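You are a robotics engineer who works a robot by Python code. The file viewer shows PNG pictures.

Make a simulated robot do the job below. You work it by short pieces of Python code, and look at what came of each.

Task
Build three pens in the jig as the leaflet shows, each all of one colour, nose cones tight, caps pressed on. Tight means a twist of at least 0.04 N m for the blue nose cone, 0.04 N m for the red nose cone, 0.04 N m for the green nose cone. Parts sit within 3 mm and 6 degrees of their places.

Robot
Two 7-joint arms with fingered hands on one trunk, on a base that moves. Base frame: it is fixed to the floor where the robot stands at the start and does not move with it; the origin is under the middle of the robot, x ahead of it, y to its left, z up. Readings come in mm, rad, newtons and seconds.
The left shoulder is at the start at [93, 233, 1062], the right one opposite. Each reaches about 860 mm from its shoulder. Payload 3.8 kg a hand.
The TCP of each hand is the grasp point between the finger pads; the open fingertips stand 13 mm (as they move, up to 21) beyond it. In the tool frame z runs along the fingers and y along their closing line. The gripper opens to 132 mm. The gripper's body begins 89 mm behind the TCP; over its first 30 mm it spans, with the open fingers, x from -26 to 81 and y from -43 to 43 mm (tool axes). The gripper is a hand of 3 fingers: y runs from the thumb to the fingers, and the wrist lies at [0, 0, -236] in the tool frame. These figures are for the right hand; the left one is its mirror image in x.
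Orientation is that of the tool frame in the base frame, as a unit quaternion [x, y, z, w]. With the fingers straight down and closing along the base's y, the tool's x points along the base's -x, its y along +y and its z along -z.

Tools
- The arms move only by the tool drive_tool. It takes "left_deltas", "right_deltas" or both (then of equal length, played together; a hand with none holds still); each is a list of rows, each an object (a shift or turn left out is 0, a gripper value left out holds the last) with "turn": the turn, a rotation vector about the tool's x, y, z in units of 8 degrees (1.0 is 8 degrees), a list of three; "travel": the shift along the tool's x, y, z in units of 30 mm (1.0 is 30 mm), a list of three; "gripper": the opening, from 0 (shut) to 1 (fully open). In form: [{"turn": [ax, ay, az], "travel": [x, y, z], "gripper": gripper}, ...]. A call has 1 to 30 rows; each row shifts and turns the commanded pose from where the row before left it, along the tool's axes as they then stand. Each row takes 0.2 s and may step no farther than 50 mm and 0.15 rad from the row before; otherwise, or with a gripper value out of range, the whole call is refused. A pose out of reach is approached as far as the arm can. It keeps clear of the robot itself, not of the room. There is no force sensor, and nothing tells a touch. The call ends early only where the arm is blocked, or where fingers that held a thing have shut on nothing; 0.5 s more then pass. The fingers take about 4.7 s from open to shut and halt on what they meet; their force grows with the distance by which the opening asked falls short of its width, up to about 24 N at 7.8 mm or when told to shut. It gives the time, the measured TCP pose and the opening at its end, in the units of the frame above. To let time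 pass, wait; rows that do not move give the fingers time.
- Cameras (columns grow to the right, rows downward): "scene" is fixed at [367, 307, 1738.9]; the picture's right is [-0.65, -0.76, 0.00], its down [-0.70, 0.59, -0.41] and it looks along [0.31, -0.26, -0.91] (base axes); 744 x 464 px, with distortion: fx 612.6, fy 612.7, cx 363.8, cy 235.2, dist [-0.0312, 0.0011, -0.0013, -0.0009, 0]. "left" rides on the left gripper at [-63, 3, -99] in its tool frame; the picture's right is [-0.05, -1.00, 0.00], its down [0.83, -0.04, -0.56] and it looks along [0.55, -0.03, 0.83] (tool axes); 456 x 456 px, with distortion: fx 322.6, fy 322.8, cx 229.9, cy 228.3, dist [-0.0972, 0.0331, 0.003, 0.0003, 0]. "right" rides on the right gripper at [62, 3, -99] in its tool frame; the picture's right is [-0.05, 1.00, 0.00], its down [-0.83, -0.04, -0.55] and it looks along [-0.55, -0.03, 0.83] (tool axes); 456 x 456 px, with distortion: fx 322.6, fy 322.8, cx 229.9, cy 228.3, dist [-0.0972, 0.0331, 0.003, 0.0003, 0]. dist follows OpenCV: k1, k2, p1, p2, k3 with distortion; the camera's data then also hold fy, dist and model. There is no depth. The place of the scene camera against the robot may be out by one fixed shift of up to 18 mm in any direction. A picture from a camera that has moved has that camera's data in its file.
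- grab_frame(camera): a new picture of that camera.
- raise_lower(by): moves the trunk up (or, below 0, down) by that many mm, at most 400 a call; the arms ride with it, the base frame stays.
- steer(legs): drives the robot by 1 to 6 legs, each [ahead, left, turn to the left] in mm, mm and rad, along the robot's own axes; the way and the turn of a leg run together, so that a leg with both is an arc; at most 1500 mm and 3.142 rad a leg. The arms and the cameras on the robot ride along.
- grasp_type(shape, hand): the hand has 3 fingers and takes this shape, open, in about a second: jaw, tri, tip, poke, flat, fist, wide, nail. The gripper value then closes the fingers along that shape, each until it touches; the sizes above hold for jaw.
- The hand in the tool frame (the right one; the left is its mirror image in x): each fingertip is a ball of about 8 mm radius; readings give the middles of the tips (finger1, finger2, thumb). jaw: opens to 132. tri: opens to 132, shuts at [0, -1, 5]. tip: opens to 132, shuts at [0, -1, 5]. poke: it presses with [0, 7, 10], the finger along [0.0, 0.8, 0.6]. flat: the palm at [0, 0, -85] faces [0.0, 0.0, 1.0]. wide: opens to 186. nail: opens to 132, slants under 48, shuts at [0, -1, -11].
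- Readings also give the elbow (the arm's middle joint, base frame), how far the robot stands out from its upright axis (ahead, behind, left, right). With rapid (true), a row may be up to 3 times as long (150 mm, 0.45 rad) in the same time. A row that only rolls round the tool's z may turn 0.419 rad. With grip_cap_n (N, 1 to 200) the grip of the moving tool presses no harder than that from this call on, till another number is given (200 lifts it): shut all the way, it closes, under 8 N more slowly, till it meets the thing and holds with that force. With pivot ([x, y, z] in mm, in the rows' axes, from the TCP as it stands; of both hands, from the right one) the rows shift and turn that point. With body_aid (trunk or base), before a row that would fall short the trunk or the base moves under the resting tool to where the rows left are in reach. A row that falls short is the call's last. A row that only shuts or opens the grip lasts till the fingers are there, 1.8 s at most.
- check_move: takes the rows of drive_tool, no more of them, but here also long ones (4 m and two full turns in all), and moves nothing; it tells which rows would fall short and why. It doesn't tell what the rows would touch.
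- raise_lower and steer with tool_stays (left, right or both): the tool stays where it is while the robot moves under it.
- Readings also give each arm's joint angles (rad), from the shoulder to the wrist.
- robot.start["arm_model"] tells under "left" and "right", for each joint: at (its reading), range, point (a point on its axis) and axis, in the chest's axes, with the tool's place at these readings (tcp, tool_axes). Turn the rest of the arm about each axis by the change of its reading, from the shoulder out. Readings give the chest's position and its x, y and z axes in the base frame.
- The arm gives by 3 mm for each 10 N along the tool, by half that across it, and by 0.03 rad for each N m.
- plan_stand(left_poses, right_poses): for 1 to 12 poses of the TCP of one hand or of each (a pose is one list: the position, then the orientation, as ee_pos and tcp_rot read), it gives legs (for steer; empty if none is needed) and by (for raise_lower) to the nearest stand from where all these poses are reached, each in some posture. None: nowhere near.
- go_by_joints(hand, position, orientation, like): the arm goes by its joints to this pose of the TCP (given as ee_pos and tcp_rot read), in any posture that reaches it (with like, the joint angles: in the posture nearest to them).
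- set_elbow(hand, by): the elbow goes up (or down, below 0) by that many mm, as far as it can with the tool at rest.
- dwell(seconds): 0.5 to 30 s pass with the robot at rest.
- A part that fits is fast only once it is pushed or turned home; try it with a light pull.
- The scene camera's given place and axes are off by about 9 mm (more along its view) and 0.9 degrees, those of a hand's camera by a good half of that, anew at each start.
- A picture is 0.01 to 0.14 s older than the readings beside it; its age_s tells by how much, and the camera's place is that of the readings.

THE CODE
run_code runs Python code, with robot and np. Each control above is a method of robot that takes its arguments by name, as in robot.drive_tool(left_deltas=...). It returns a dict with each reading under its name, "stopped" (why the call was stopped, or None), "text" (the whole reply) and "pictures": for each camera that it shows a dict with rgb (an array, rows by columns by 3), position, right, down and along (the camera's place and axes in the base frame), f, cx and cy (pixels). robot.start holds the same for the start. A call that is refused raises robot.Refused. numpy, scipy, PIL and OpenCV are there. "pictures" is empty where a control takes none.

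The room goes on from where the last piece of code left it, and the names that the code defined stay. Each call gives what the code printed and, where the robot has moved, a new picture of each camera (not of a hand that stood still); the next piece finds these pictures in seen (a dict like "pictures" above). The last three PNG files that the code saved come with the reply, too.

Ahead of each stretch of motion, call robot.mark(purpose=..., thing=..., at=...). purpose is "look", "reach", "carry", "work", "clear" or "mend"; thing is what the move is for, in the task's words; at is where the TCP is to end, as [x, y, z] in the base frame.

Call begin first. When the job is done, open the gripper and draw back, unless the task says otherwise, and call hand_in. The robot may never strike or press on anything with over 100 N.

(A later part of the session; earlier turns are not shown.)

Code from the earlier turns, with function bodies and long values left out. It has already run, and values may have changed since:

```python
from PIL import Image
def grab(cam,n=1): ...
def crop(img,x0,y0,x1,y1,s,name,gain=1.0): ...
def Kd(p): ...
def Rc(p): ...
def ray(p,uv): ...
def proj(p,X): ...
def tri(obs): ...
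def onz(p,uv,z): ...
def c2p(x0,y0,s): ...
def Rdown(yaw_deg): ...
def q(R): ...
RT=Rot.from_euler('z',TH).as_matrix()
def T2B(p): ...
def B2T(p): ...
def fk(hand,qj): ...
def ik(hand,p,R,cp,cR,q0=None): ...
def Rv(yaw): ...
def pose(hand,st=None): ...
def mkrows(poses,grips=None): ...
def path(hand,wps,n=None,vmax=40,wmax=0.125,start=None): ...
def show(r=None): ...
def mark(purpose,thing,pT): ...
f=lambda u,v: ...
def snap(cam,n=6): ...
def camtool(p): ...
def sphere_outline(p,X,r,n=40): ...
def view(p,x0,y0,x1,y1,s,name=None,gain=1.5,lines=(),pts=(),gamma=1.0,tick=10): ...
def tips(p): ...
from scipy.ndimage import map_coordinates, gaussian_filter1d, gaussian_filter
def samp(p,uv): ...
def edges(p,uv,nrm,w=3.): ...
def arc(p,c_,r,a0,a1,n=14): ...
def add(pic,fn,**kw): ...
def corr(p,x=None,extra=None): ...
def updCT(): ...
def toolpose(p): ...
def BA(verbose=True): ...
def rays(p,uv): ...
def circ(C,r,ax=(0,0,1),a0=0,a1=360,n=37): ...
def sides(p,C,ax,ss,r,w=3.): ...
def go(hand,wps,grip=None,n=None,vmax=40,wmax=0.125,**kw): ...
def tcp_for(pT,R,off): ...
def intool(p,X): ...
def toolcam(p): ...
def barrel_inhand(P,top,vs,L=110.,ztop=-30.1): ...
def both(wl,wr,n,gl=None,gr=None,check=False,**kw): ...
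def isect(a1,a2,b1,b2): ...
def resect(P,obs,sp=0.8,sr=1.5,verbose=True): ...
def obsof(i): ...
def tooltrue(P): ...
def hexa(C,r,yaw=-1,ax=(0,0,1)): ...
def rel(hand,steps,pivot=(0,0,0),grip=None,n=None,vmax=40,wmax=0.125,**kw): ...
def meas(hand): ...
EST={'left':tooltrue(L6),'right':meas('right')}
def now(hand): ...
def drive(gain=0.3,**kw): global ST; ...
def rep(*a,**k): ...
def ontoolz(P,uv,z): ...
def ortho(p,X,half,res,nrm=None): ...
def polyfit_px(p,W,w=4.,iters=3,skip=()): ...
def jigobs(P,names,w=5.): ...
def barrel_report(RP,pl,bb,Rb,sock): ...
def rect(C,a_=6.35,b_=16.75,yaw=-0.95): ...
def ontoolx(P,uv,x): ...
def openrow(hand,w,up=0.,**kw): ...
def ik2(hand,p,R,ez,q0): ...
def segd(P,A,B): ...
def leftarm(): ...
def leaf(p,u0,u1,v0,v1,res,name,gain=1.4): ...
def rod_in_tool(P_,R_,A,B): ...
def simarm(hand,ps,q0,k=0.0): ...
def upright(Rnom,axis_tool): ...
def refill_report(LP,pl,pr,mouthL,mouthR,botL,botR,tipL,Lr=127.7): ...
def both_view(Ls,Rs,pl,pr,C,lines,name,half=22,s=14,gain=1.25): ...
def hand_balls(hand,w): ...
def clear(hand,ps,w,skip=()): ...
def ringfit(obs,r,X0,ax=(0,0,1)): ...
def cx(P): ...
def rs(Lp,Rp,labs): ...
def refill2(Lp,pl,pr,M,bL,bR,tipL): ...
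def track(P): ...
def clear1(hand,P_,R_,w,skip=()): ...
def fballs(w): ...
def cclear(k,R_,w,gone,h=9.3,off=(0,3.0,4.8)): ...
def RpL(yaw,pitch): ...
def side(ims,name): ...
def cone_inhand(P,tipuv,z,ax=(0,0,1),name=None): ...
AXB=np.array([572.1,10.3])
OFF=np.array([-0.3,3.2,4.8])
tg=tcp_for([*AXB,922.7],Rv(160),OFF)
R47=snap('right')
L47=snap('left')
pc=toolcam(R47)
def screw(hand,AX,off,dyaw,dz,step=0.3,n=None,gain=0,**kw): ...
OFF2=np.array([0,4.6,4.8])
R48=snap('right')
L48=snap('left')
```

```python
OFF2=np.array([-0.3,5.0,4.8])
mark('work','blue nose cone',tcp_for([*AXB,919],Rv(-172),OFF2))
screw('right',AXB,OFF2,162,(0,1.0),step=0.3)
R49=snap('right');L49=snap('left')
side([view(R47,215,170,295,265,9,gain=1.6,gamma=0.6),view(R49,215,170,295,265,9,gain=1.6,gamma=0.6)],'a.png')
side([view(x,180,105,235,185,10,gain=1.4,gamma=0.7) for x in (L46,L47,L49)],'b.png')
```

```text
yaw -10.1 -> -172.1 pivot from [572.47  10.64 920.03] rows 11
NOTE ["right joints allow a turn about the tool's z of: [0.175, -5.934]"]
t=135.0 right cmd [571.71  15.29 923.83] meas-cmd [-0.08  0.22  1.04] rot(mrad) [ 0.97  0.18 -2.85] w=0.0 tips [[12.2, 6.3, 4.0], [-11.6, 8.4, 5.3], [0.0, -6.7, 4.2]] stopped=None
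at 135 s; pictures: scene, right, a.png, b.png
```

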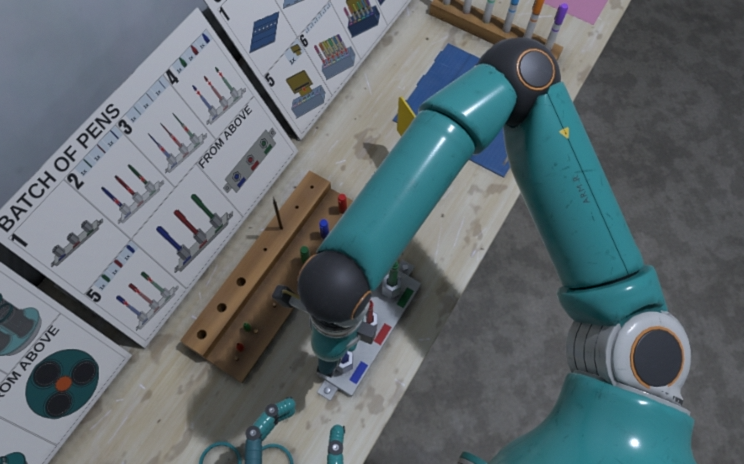

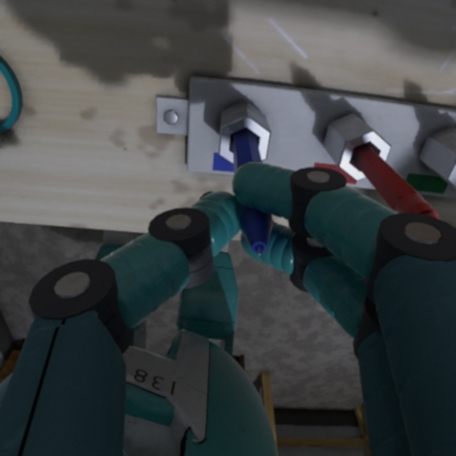

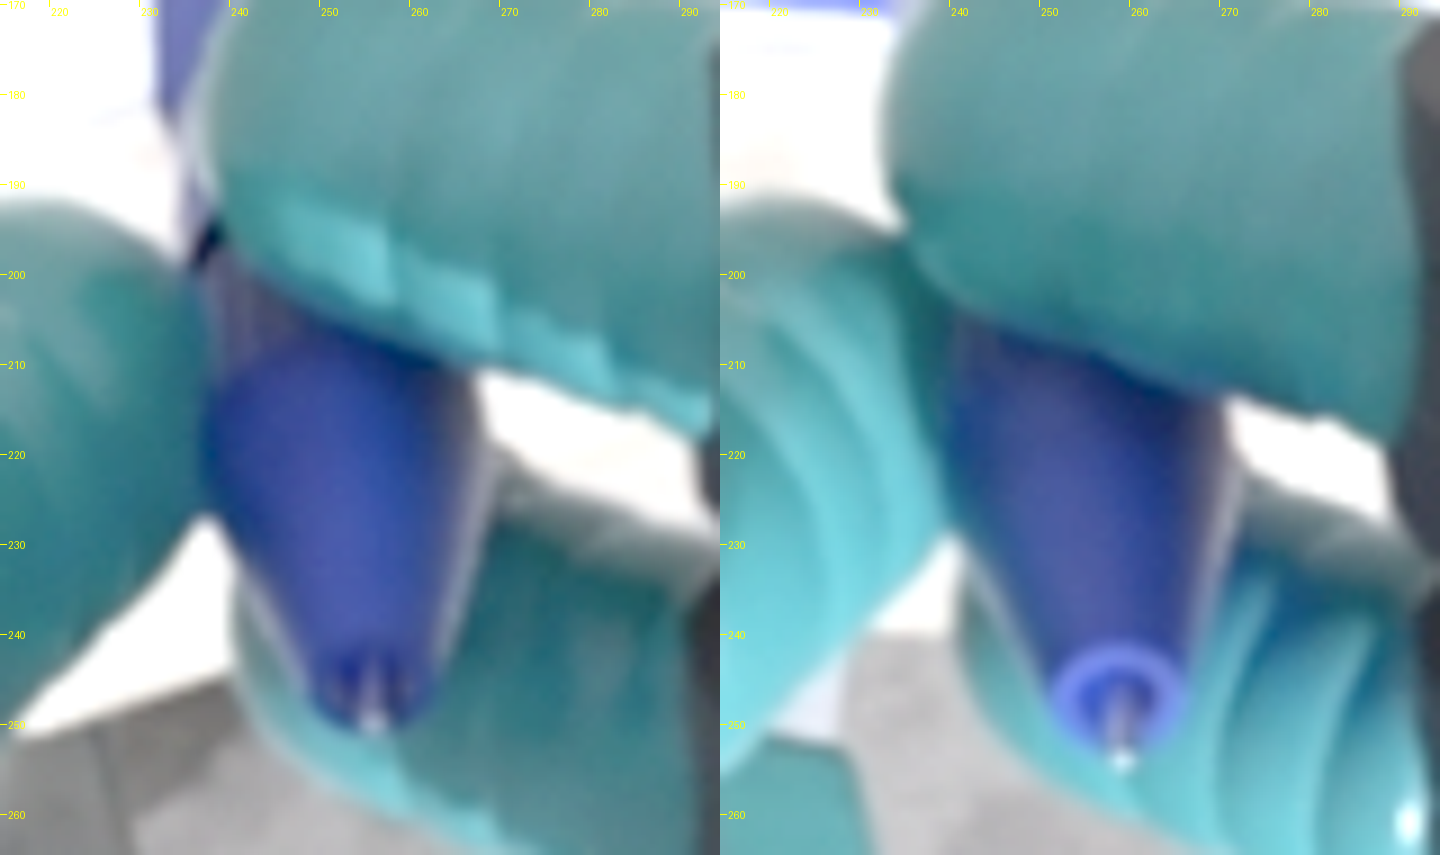

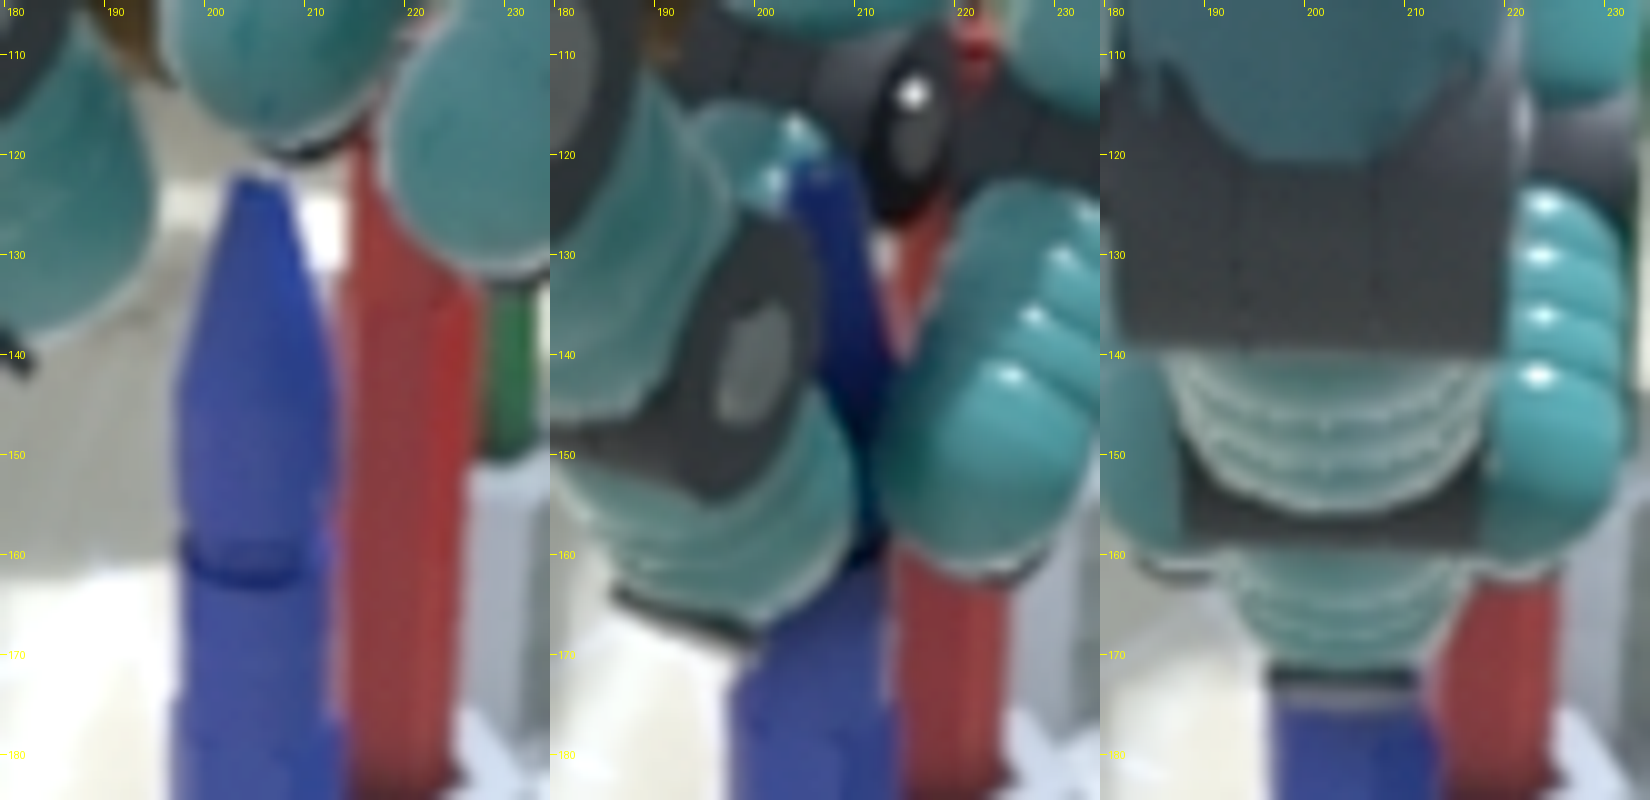

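```python
mark('reach','blue nose cone',tcp_for([*AXB,920.5],Rv(160),OFF))
drive(right_deltas=[{'gripper':17/132}],gain=0)
screw('right',AXB,np.array([-0.3,3.0,4.8]),-330,(-1.4,0),step=0.4,gain=0.3)
R50=snap('right');L50=snap('left')
side([view(R46,210,130,290,225,9,gain=1.6,gamma=0.7),view(R50,210,170,290,265,9,gain=1.6,gamma=0.7)],'a.png')
side([view(x,180,105,235,185,10,gain=1.4,gamma=0.7) for x in (L46,L50)],'b.png')
```

```text
NOTE ["right joints allow a turn about the tool's z of: [0.175, -5.934]"]
t=136.1 right cmd [571.71  15.29 923.83] meas-cmd [ 0.92 -0.32  1.39] rot(mrad) [0.55 0.39 1.  ] w=17.3 tips [[12.2, 17.1, 5.5], [-10.8, 16.5, 5.0], [-0.2, -16.8, 4.1]] stopped=None
yaw -172.1 -> 157.9 pivot from [571.83  12.28 919.03] rows 16
NOTE ["right joints allow a turn about the tool's z of: [6.109, -0.175]"]
t=139.7 right cmd [573.51  12.97 925.23] meas-cmd [-0.07  0.12  1.11] rot(mrad) [ 0.34 -4.23  0.01] w=17.1 tips [[11.9, 17.3, 5.9], [-12.0, 16.4, 4.8], [-0.2, -16.8, 4.1]] stopped=None
at 140 s; pictures: scene, right, a.png, b.png
```

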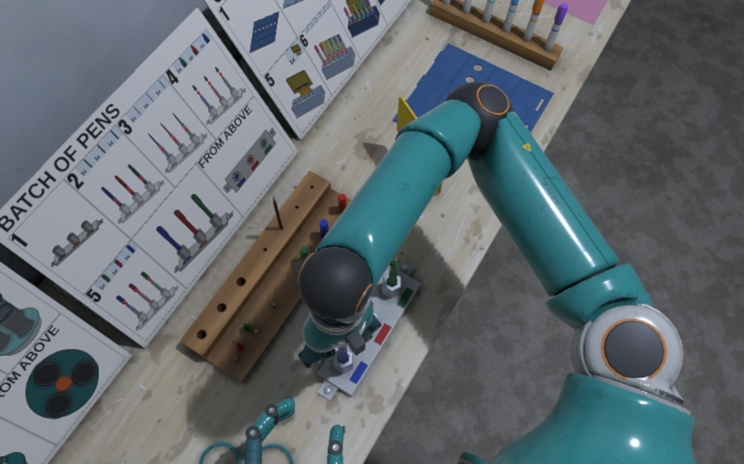

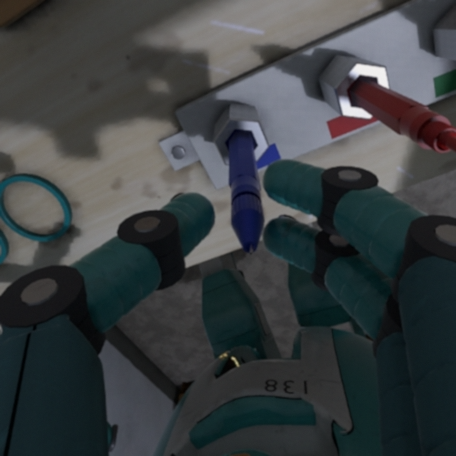

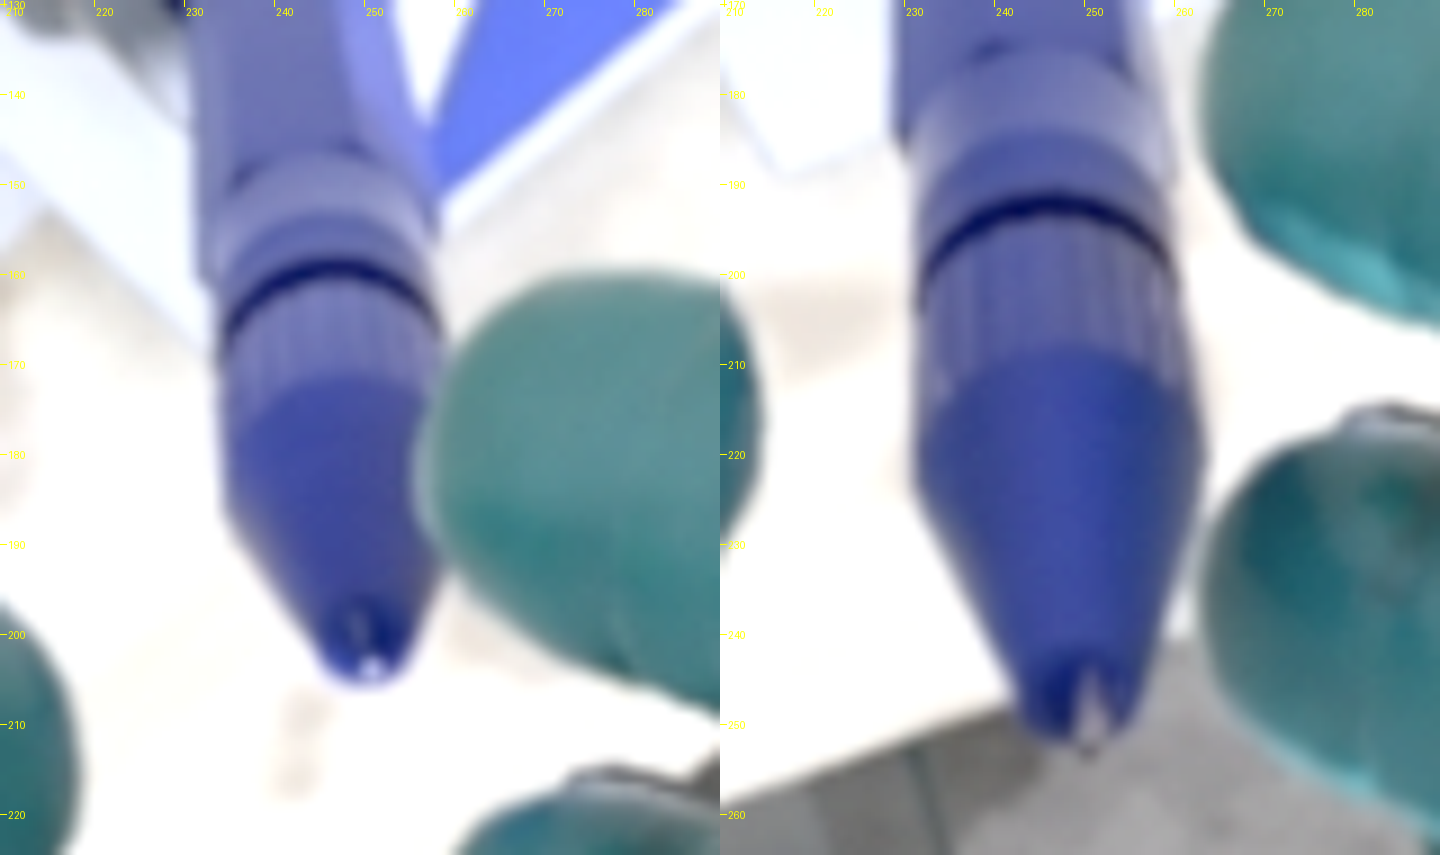

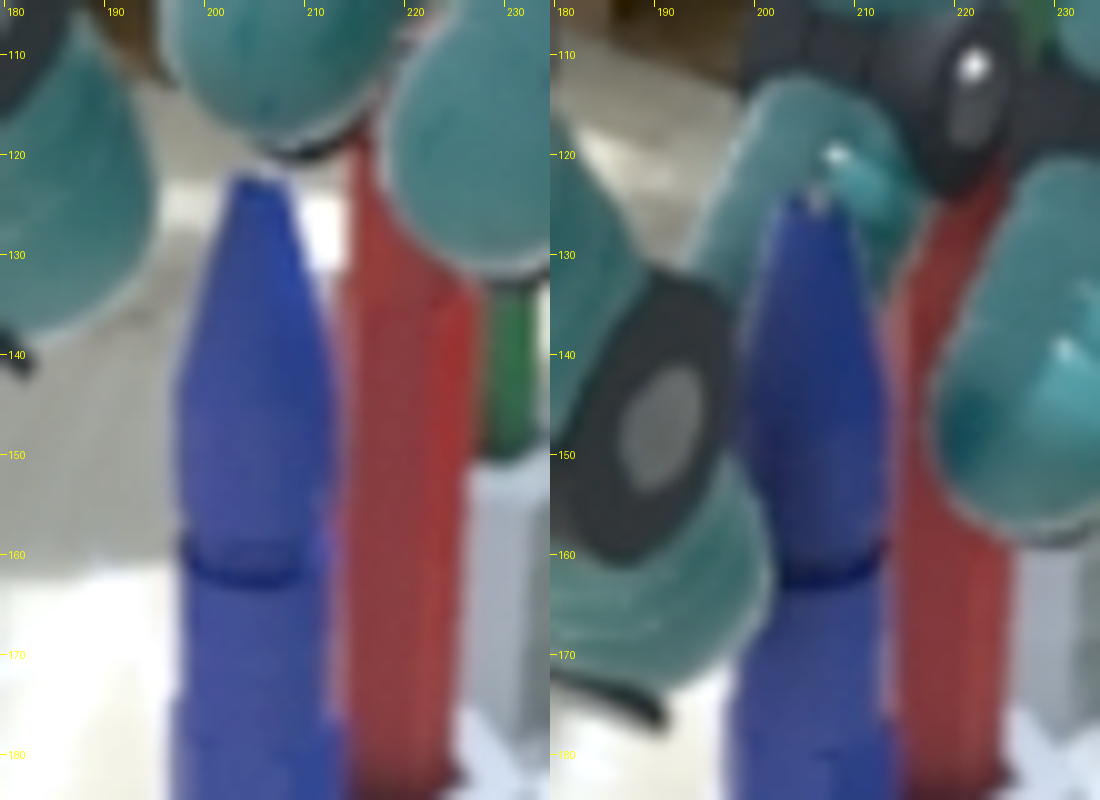

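```python
pr=resect(R50,jigobs(R50,['labR','labB','sockR','sockB'])); Pt,Rt=tooltrue(R50); print('true tool',B2T(Pt),'est',B2T(EST['right'][0]))
print('tip in tool',onz(toolcam(R50),(249.3,246.8),-13.7))
OFF2=np.array([-0.3,4.6,4.8])
mark('work','blue nose cone',tcp_for([*AXB,919],Rv(-172),OFF2))
drive(right_deltas=[{'gripper':0.0}],grip_cap_n=4.8,gain=0)
R51=snap('right',3)
screw('right',AXB,OFF2,330,(0.3,1.4),step=0.36)
R52=snap('right');L52=snap('left')
side([view(R51,215,170,295,265,9,gain=1.6,gamma=0.6),view(R52,215,170,295,265,9,gain=1.6,gamma=0.6)],'a.png')
side([view(x,180,165,235,245,10,gain=1.4,gamma=0.7) for x in (L49,L50,L52)],'b.png')
```

```text
labR [-0.43  0.78] 0.09;  labB [0.86 2.5 ] 0.45;  sockR [0.1  0.01] 0.52;  sockB [-0.96  1.73] 0.53;
resect [ 0.03 -0.52 -1.51 -0.87 -1.43 -3.28] rms 0.69
true tool [574.02  12.74 924.58] est [573.49  13.   925.56]
tip in tool [ -1.8   2.6 -13.7]
NOTE ["right joints allow a turn about the tool's z of: [6.109, -0.175]"]
t=140.9 right cmd [573.49  13.   925.56] meas-cmd [ 0.14 -0.51  0.97] rot(mrad) [ 2.38 -3.16 -5.13] w=0.1 tips [[11.1, 4.7, 5.1], [-12.6, 8.3, 4.7], [-0.3, -10.2, 3.9]] stopped=None
yaw -202.1 -> -532.1 pivot from [571.48   8.85 920.76] rows 17
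NOTE ["right joints allow a turn about the tool's z of: [0.175, -6.109]"]
t=144.7 right cmd [571.77  14.9  923.86] meas-cmd [0.2  1.27 0.7 ] rot(mrad) [-0.45 -1.73 -3.62] w=0.1 tips [[11.4, 4.1, 4.8], [-11.9, 7.1, 6.3], [-0.1, -9.4, 4.2]] stopped=None
at 145 s; pictures: scene, right, a.png, b.png
```

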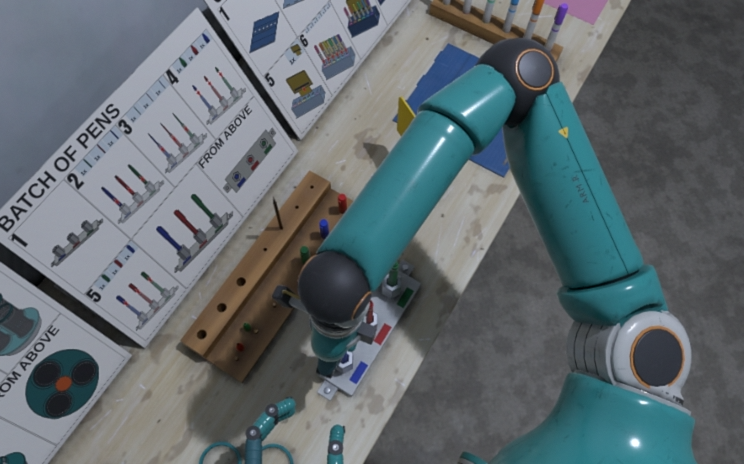

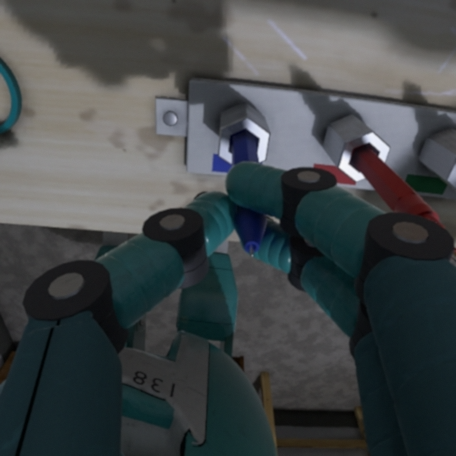

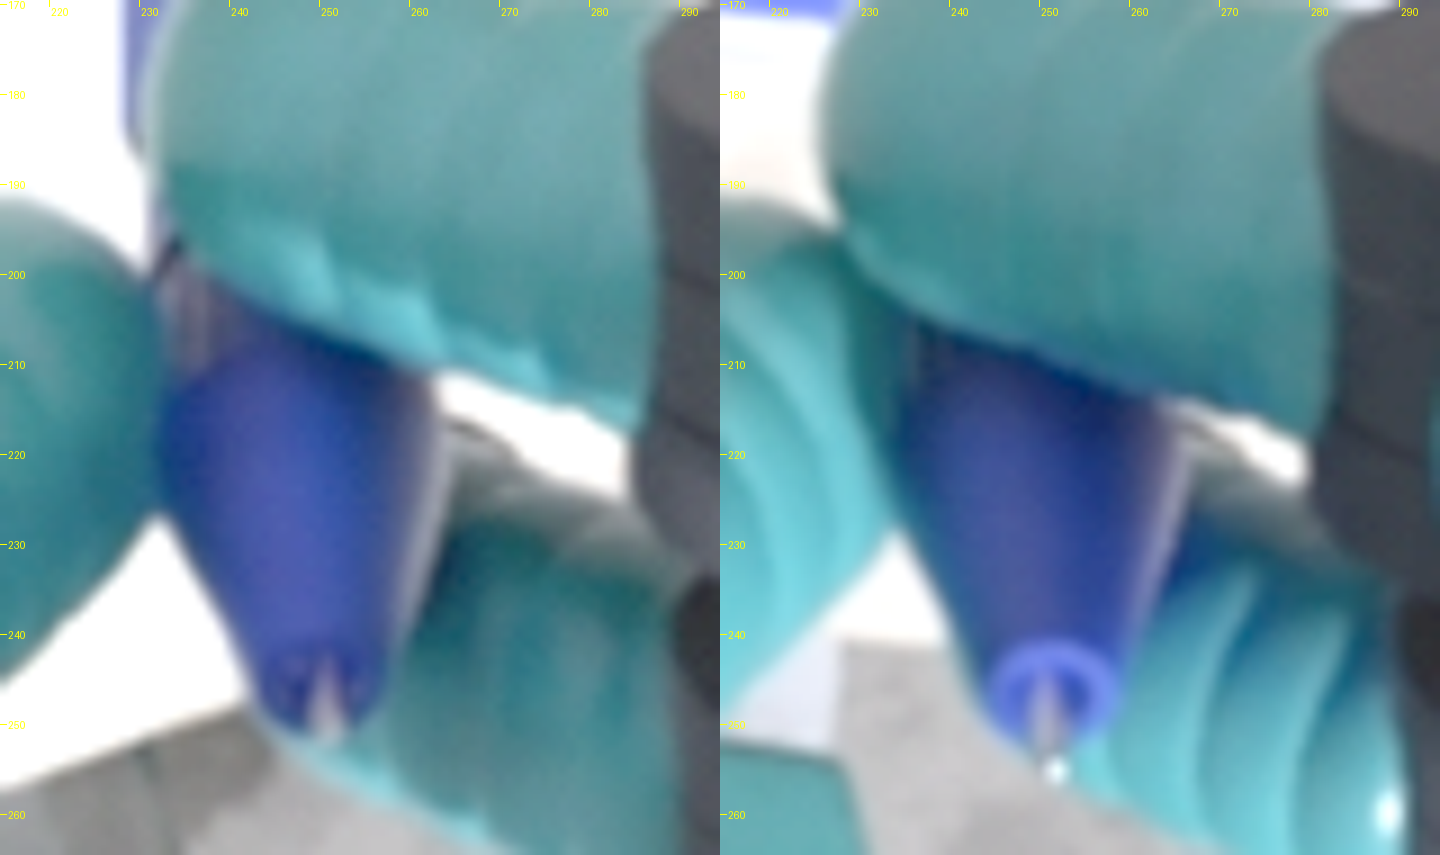

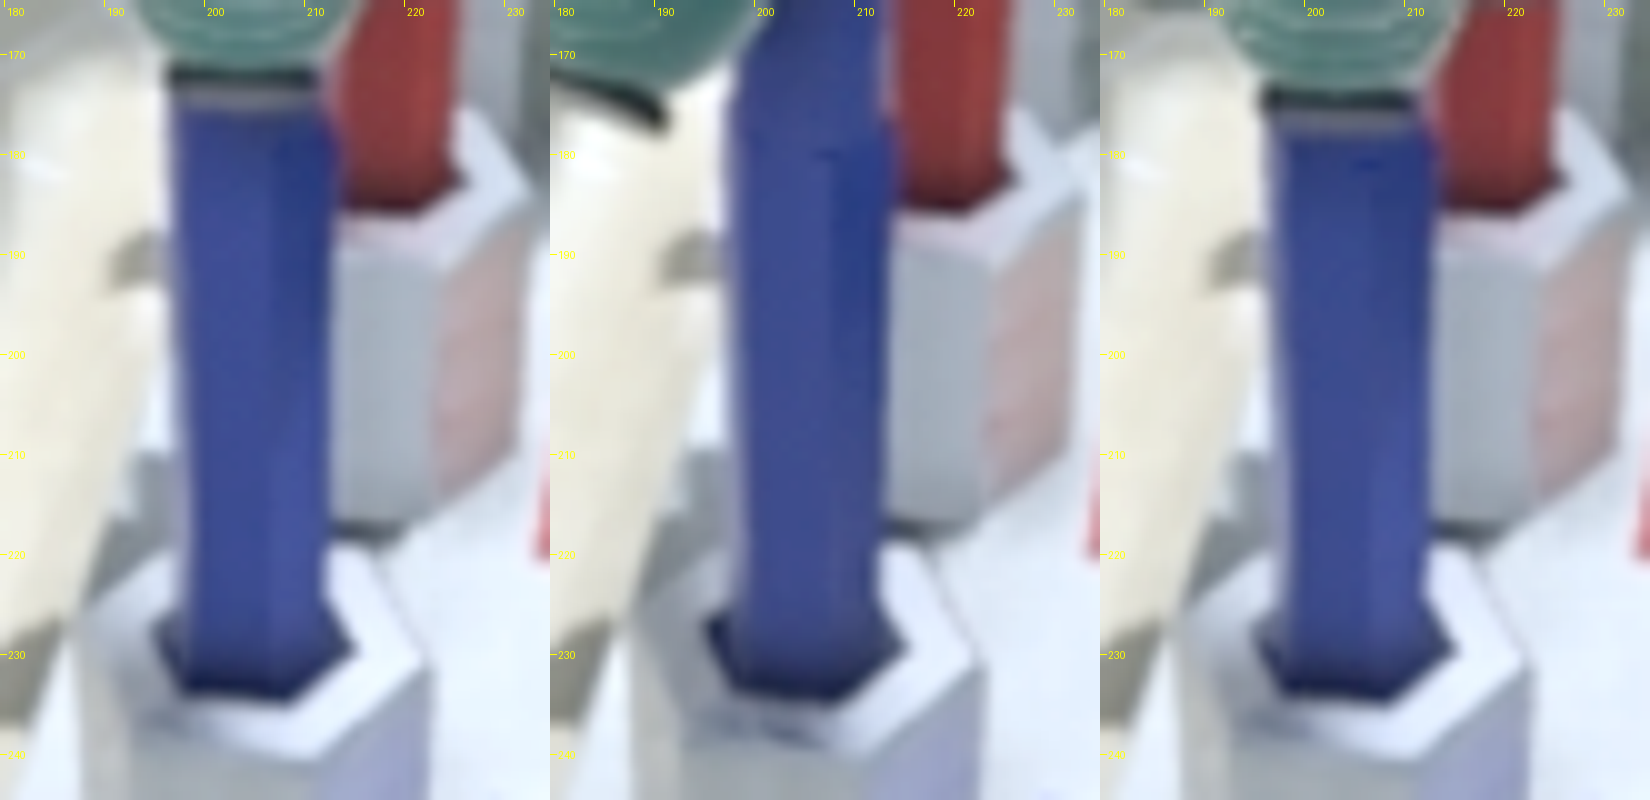

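```python
R52=snap('right',16)
mark('clear','blue nose cone',B2T(EST['right'][0]))
drive(right_deltas=[{'gripper':17/132}],gain=0)
R53=snap('right',12);L53=snap('left')
side([view(R52,215,170,295,265,7,gain=2.6,gamma=0.6),view(R53,210,170,290,265,7,gain=1.9,gamma=0.7),view(R50,210,170,290,265,7,gain=1.6,gamma=0.7)],'a.png')
```

```text
NOTE ["right joints allow a turn about the tool's z of: [0.175, -6.109]"]
t=145.7 right cmd [571.77  14.9  923.86] meas-cmd [0.06 1.2  0.25] rot(mrad) [-0.51 -1.63 -3.66] w=17.5 tips [[12.2, 17.1, 4.8], [-11.8, 17.5, 5.4], [-0.2, -17.6, 4.2]] stopped=None
at 146 s; pictures: scene, right, a.png
```

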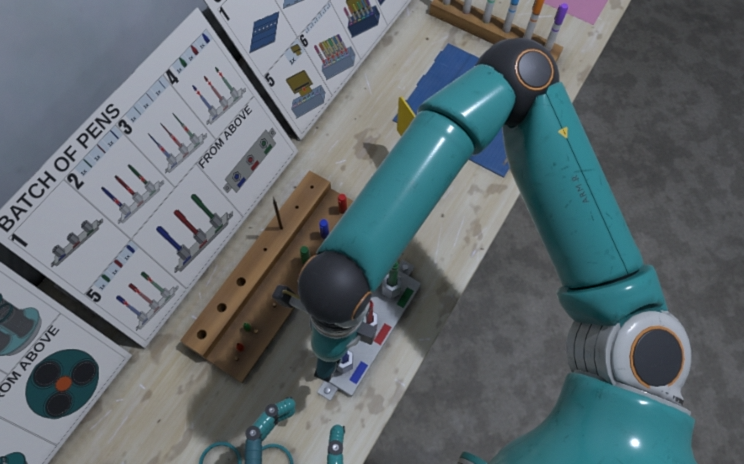

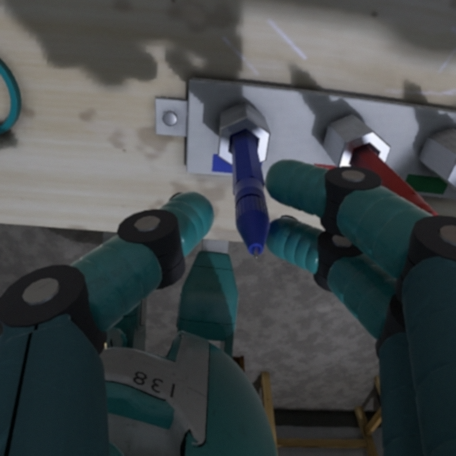

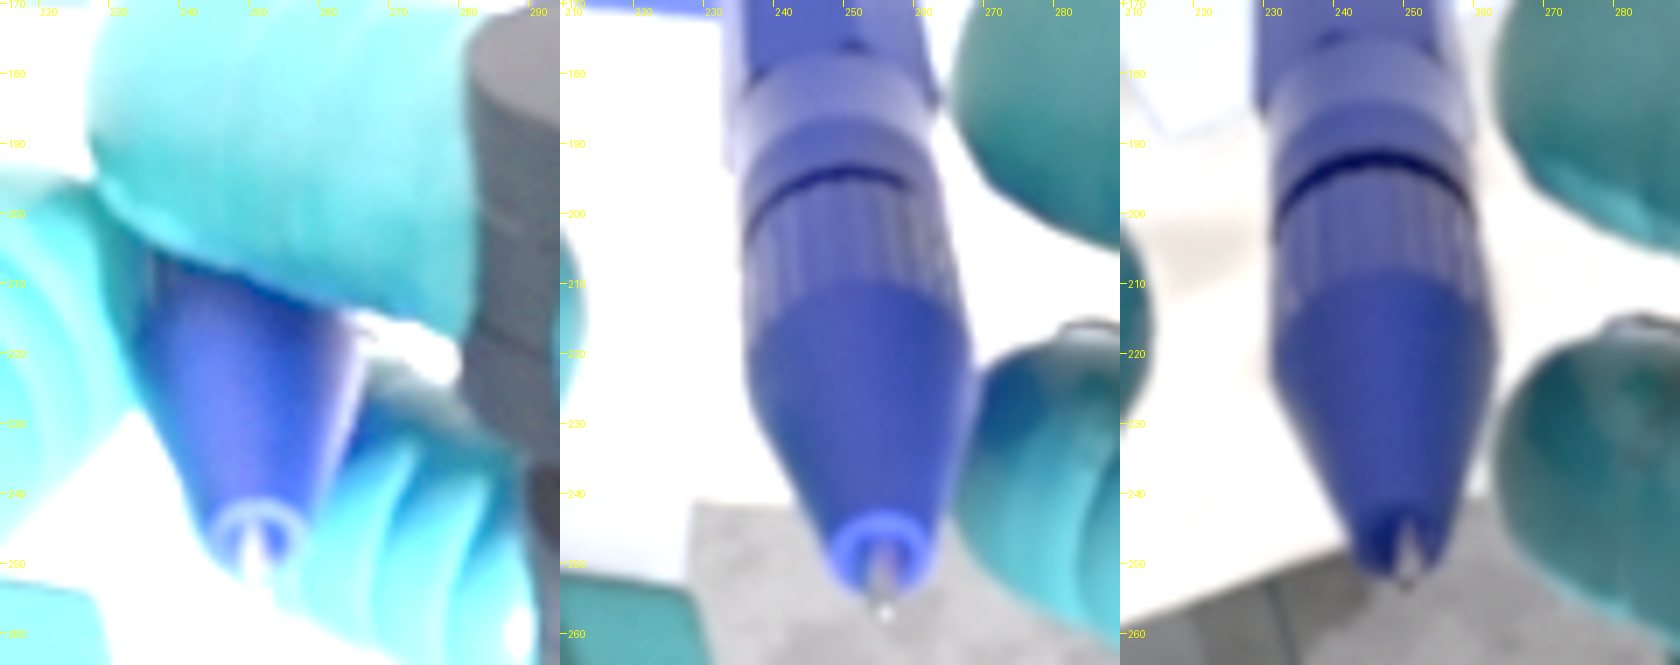

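```python
def unwrap(P,tipuv,ztip,zs,angs,sock,rfun=None):
    p=corr(P,None,P.get('extra')); Tp=onz(p,tipuv,ztip); S=T2B([*sock,822.]); ax=(Tp-S)/np.linalg.norm(Tp-S)
    dv=p['position']-Tp; dv-=ax*(dv@ax); e1=dv/np.linalg.norm(dv); e2=np.cross(ax,e1)
    a=np.radians(angs); r=5.85
    X=Tp+(zs[:,None,None]-ztip)*ax+r*(np.cos(a)[None,:,None]*e1+np.sin(a)[None,:,None]*e2)
    uv=proj(p,X.reshape(-1,3)).reshape(len(zs),len(a),2)
    az=np.degrees(np.arctan2(*(B2T(e1)[[1,0]])))
    return samp(p,uv),az,B2T(Tp)
zs=np.arange(894,932,0.1); angs=np.arange(-70,70.1,0.5); ims=[]
import scipy.signal as sg_
for nm,P,uv,zt in (('46',R46,(250,200.6),941.2),('50',R50,(249.3,246.8),939.9),('53',R53,(255.3,248.6),939.0)):
    U,az,Tp=unwrap(P,uv,zt,zs,angs,AXB); prof=U[:,80:200].mean(1); g=gaussian_filter1d(prof[:,0],2,order=1)
    pk=sg_.find_peaks(np.abs(g),height=0.15)[0]; print(nm,Tp,round(az),[(round(zs[i],1),round(g[i],1)) for i in pk])
    a=np.clip(255*(U[::-1]/255)**0.7*2.0,0,255).astype(np.uint8); ims.append(Image.fromarray(a).resize((560,760)))
side(ims,'a.png')
```

```text
46 [572.68  10.58 941.2 ] -36 [(np.float64(896.5), np.float64(-0.3)), (np.float64(899.5), np.float64(0.5)), (np.float64(903.8), np.float64(0.2)), (np.float64(907.6), np.float64(-0.8)), (np.float64(910.5), np.float64(0.2)), (np.float64(913.9), np.float64(-1.5)), (np.float64(916.7), np.float64(1.7)), (np.float64(927.5), np.float64(-0.7))]
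50 [572.47  10.62 939.9 ] -20 [(np.float64(897.7), np.float64(-0.3)), (np.float64(899.7), np.float64(0.5)), (np.float64(907.7), np.float64(-0.7)), (np.float64(911.0), np.float64(0.2)), (np.float64(913.7), np.float64(-1.6)), (np.float64(915.8), np.float64(1.9)), (np.float64(926.2), np.float64(-0.7))]
code94:14: RuntimeWarning: invalid value encountered in power
  a=np.clip(255*(U[::-1]/255)**0.7*2.0,0,255).astype(np.uint8); ims.append(Image.fromarray(a).resize((560,760)))
code94:14: RuntimeWarning: invalid value encountered in cast
  a=np.clip(255*(U[::-1]/255)**0.7*2.0,0,255).astype(np.uint8); ims.append(Image.fromarray(a).resize((560,760)))
53 [571.2   11.85 939.  ] 11 [(np.float64(897.6), np.float64(-0.2)), (np.float64(899.7), np.float64(0.6)), (np.float64(907.5), np.float64(-0.8)), (np.float64(913.2), np.float64(-1.5)), (np.float64(914.9), np.float64(1.5)), (np.float64(925.0), np.float64(-0.6))]
at 146 s; pictures: a.png
```

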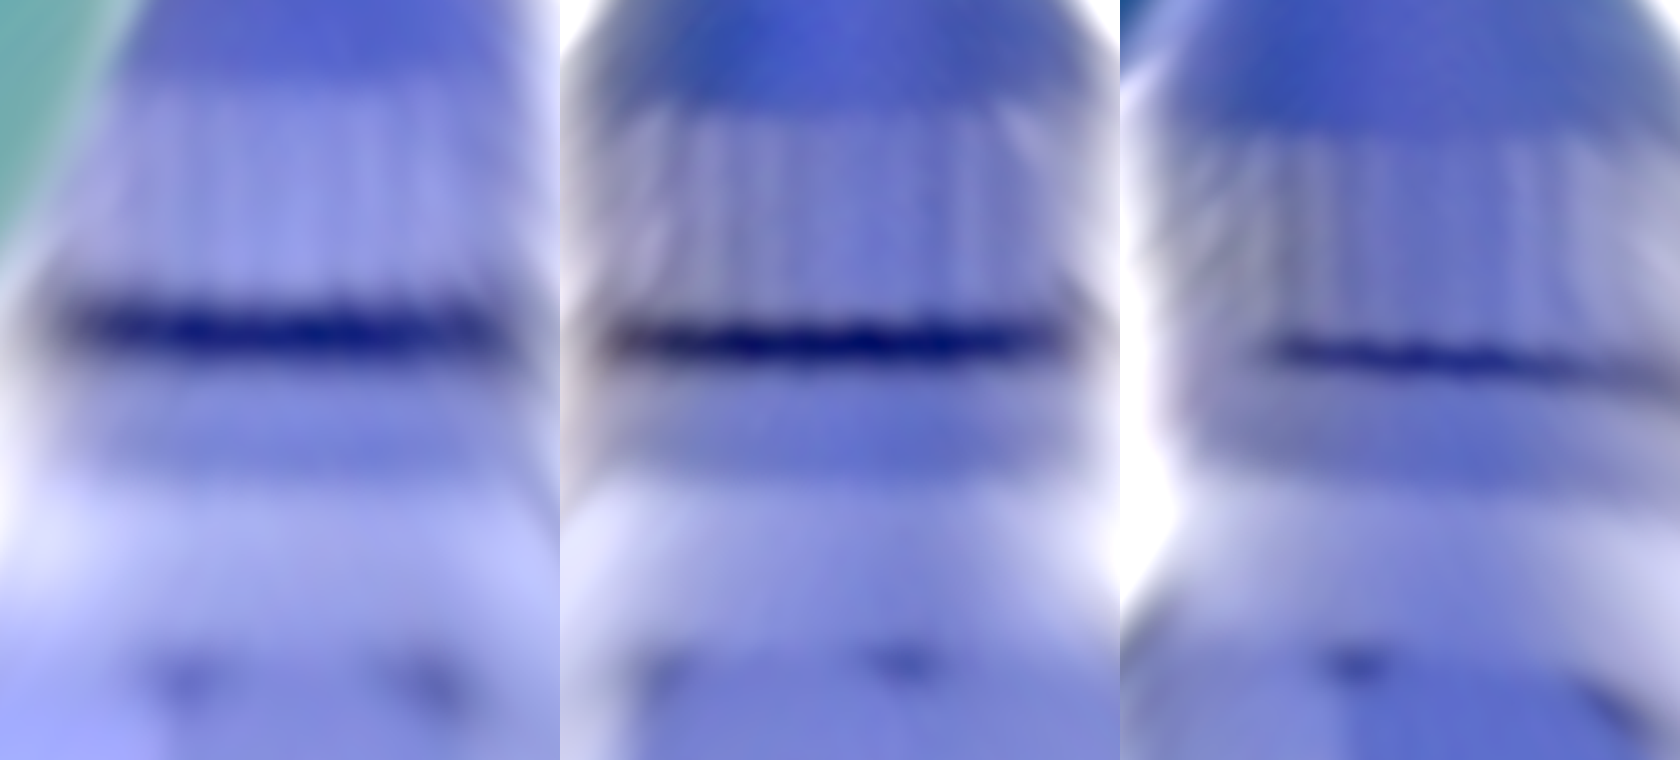

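```python
mark('reach','blue nose cone',tcp_for([*AXB,920],Rv(160),OFF))
screw('right',AXB,np.array([-0.3,3.0,4.8]),-330,(-0.6,0),step=0.4,gain=0.3)
R54=snap('right',8);L54=snap('left')
OFF2=np.array([-0.3,3.6,4.8])
mark('work','blue nose cone',tcp_for([*AXB,919],Rv(-20),OFF2))
drive(right_deltas=[{'gripper':0.0}],grip_cap_n=5.5,gain=0)
R55=snap('right',8)
screw('right',AXB,OFF2,178,(0.2,0.5),step=0.33)
R56=snap('right',12);L56=snap('left')
side([view(R54,210,170,290,265,7,gain=1.6,gamma=0.7),view(R55,215,170,295,265,7,gain=1.6,gamma=0.6),view(R56,215,170,295,265,7,gain=1.6,gamma=0.6)],'a.png')
side([view(x,180,150,235,245,9,gain=1.4,gamma=0.7) for x in (L48,L54,L56)],'b.png')
```

```text
yaw -172.1 -> 157.9 pivot from [571.88  11.88 919.06] rows 16
NOTE ["right joints allow a turn about the tool's z of: [6.109, -0.175]"]
t=149.4 right cmd [573.51  12.97 924.46] meas-cmd [ 1.43  0.99 -0.06] rot(mrad) [-0.13 -2.   -0.86] w=16.2 tips [[12.2, 17.1, 4.8], [-11.4, 15.3, 5.3], [-0.2, -17.6, 4.2]] stopped=None
NOTE ["right joints allow a turn about the tool's z of: [6.109, -0.175]"]
t=150.8 right cmd [573.94  13.26 924.44] meas-cmd [-0.4   0.41  0.41] rot(mrad) [ 1.46 -0.86 -2.79] w=0.0 tips [[12.3, 7.5, 4.7], [-11.5, 8.9, 5.6], [0.2, -6.8, 3.9]] stopped=None
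yaw -202.1 -> -380.1 pivot from [572.3   10.04 919.64] rows 11
NOTE ["right joints allow a turn about the tool's z of: [2.793, -3.316]"]
t=153.4 right cmd [570.58   7.02 923.74] meas-cmd [-1.98  1.33 -0.44] rot(mrad) [-5.5   2.13 -6.13] w=0.0 tips [[11.6, 6.3, 4.3], [-11.7, 8.7, 4.5], [0.2, -6.8, 3.9]] stopped=None
at 153 s; pictures: scene, right, a.png, b.png
```

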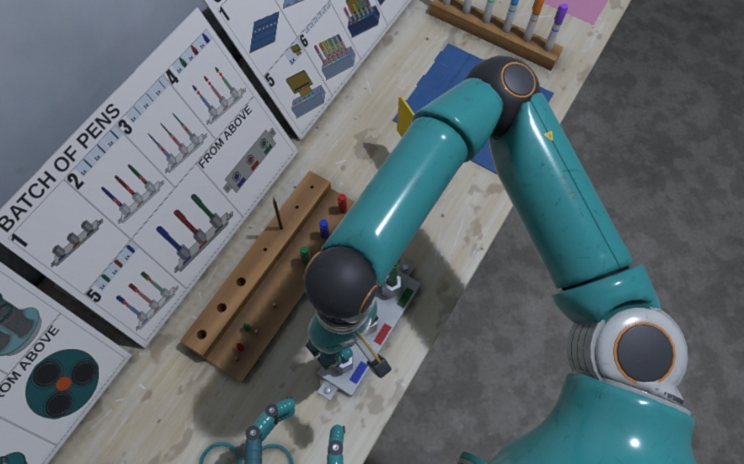

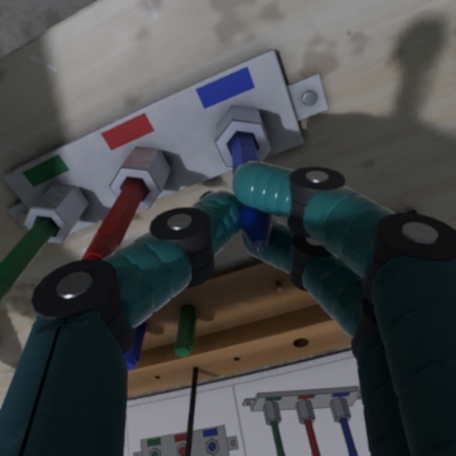

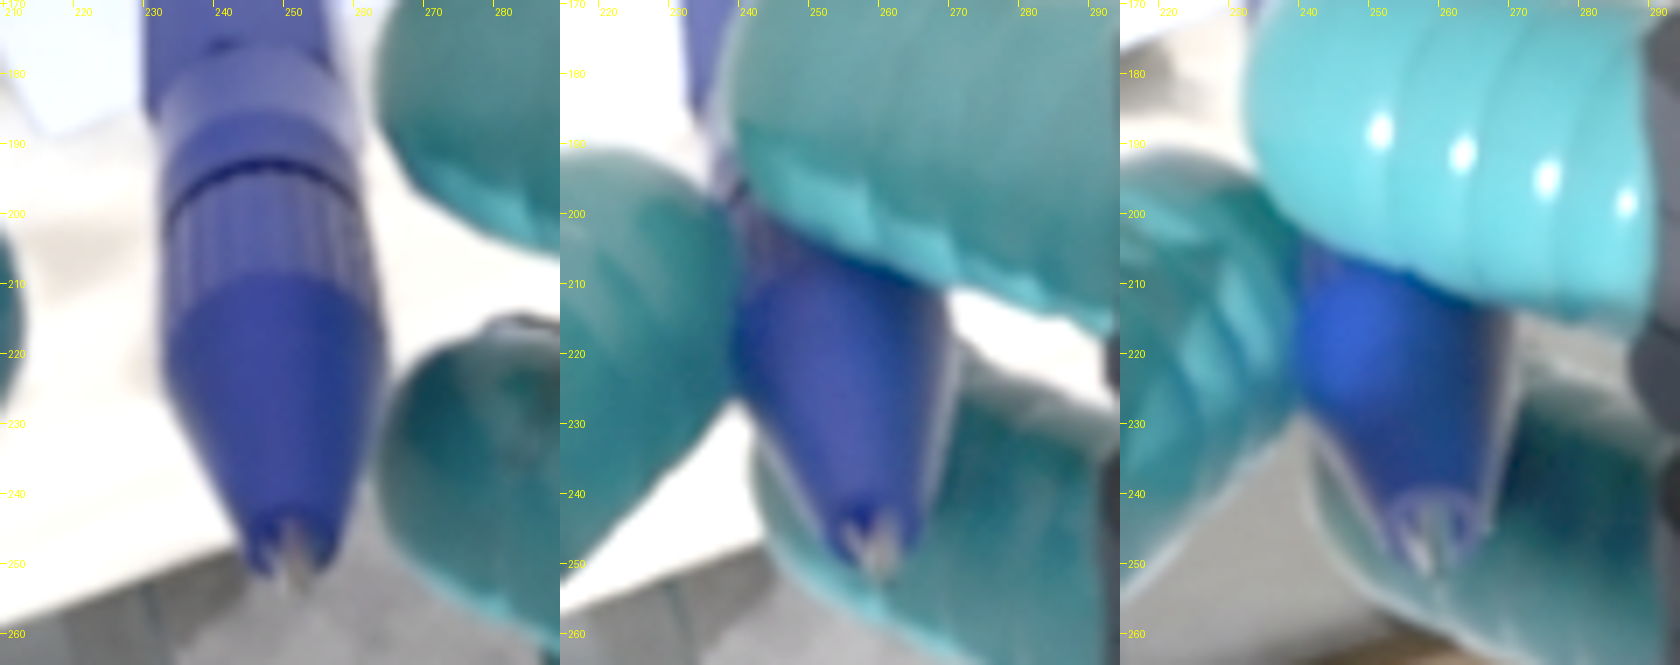

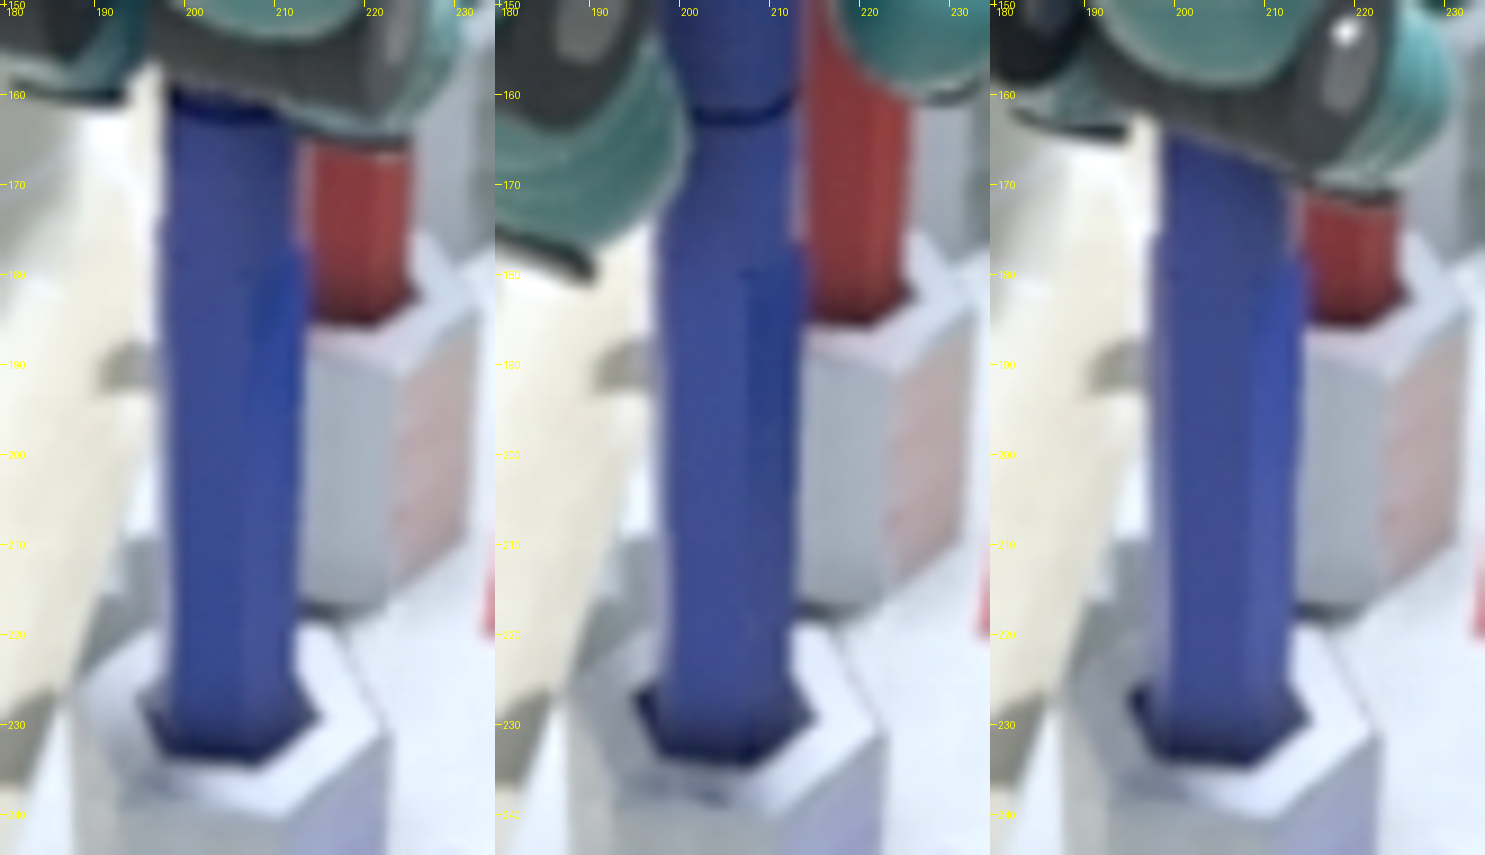

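```python
OFF2=np.array([-0.3,5.0,4.8])
mark('work','blue nose cone',tcp_for([*AXB,918.7],Rv(-172),OFF2))
screw('right',AXB,OFF2,152,(0,0.2),step=0.3)
R57=snap('right',12);L57=snap('left')
side([view(R52,215,170,295,265,8,gain=1.9,gamma=0.6),view(R57,215,170,295,265,8,gain=1.9,gamma=0.6)],'a.png')
side([view(x,180,150,235,245,9,gain=1.4,gamma=0.7) for x in (L49,L52,L57)],'b.png')
```

```text
yaw -20.1 -> -172.1 pivot from [572.58  11.61 918.94] rows 10
NOTE ["right joints allow a turn about the tool's z of: [0.175, -6.109]"]
t=155.8 right cmd [571.71  15.29 923.54] meas-cmd [-0.61  0.64  1.  ] rot(mrad) [-2.95 -3.06 -5.73] w=0.0 tips [[11.6, 6.3, 4.3], [-12.0, 6.9, 5.5], [0.1, -5.3, 3.8]] stopped=None
at 156 s; pictures: scene, right, a.png, b.png
```

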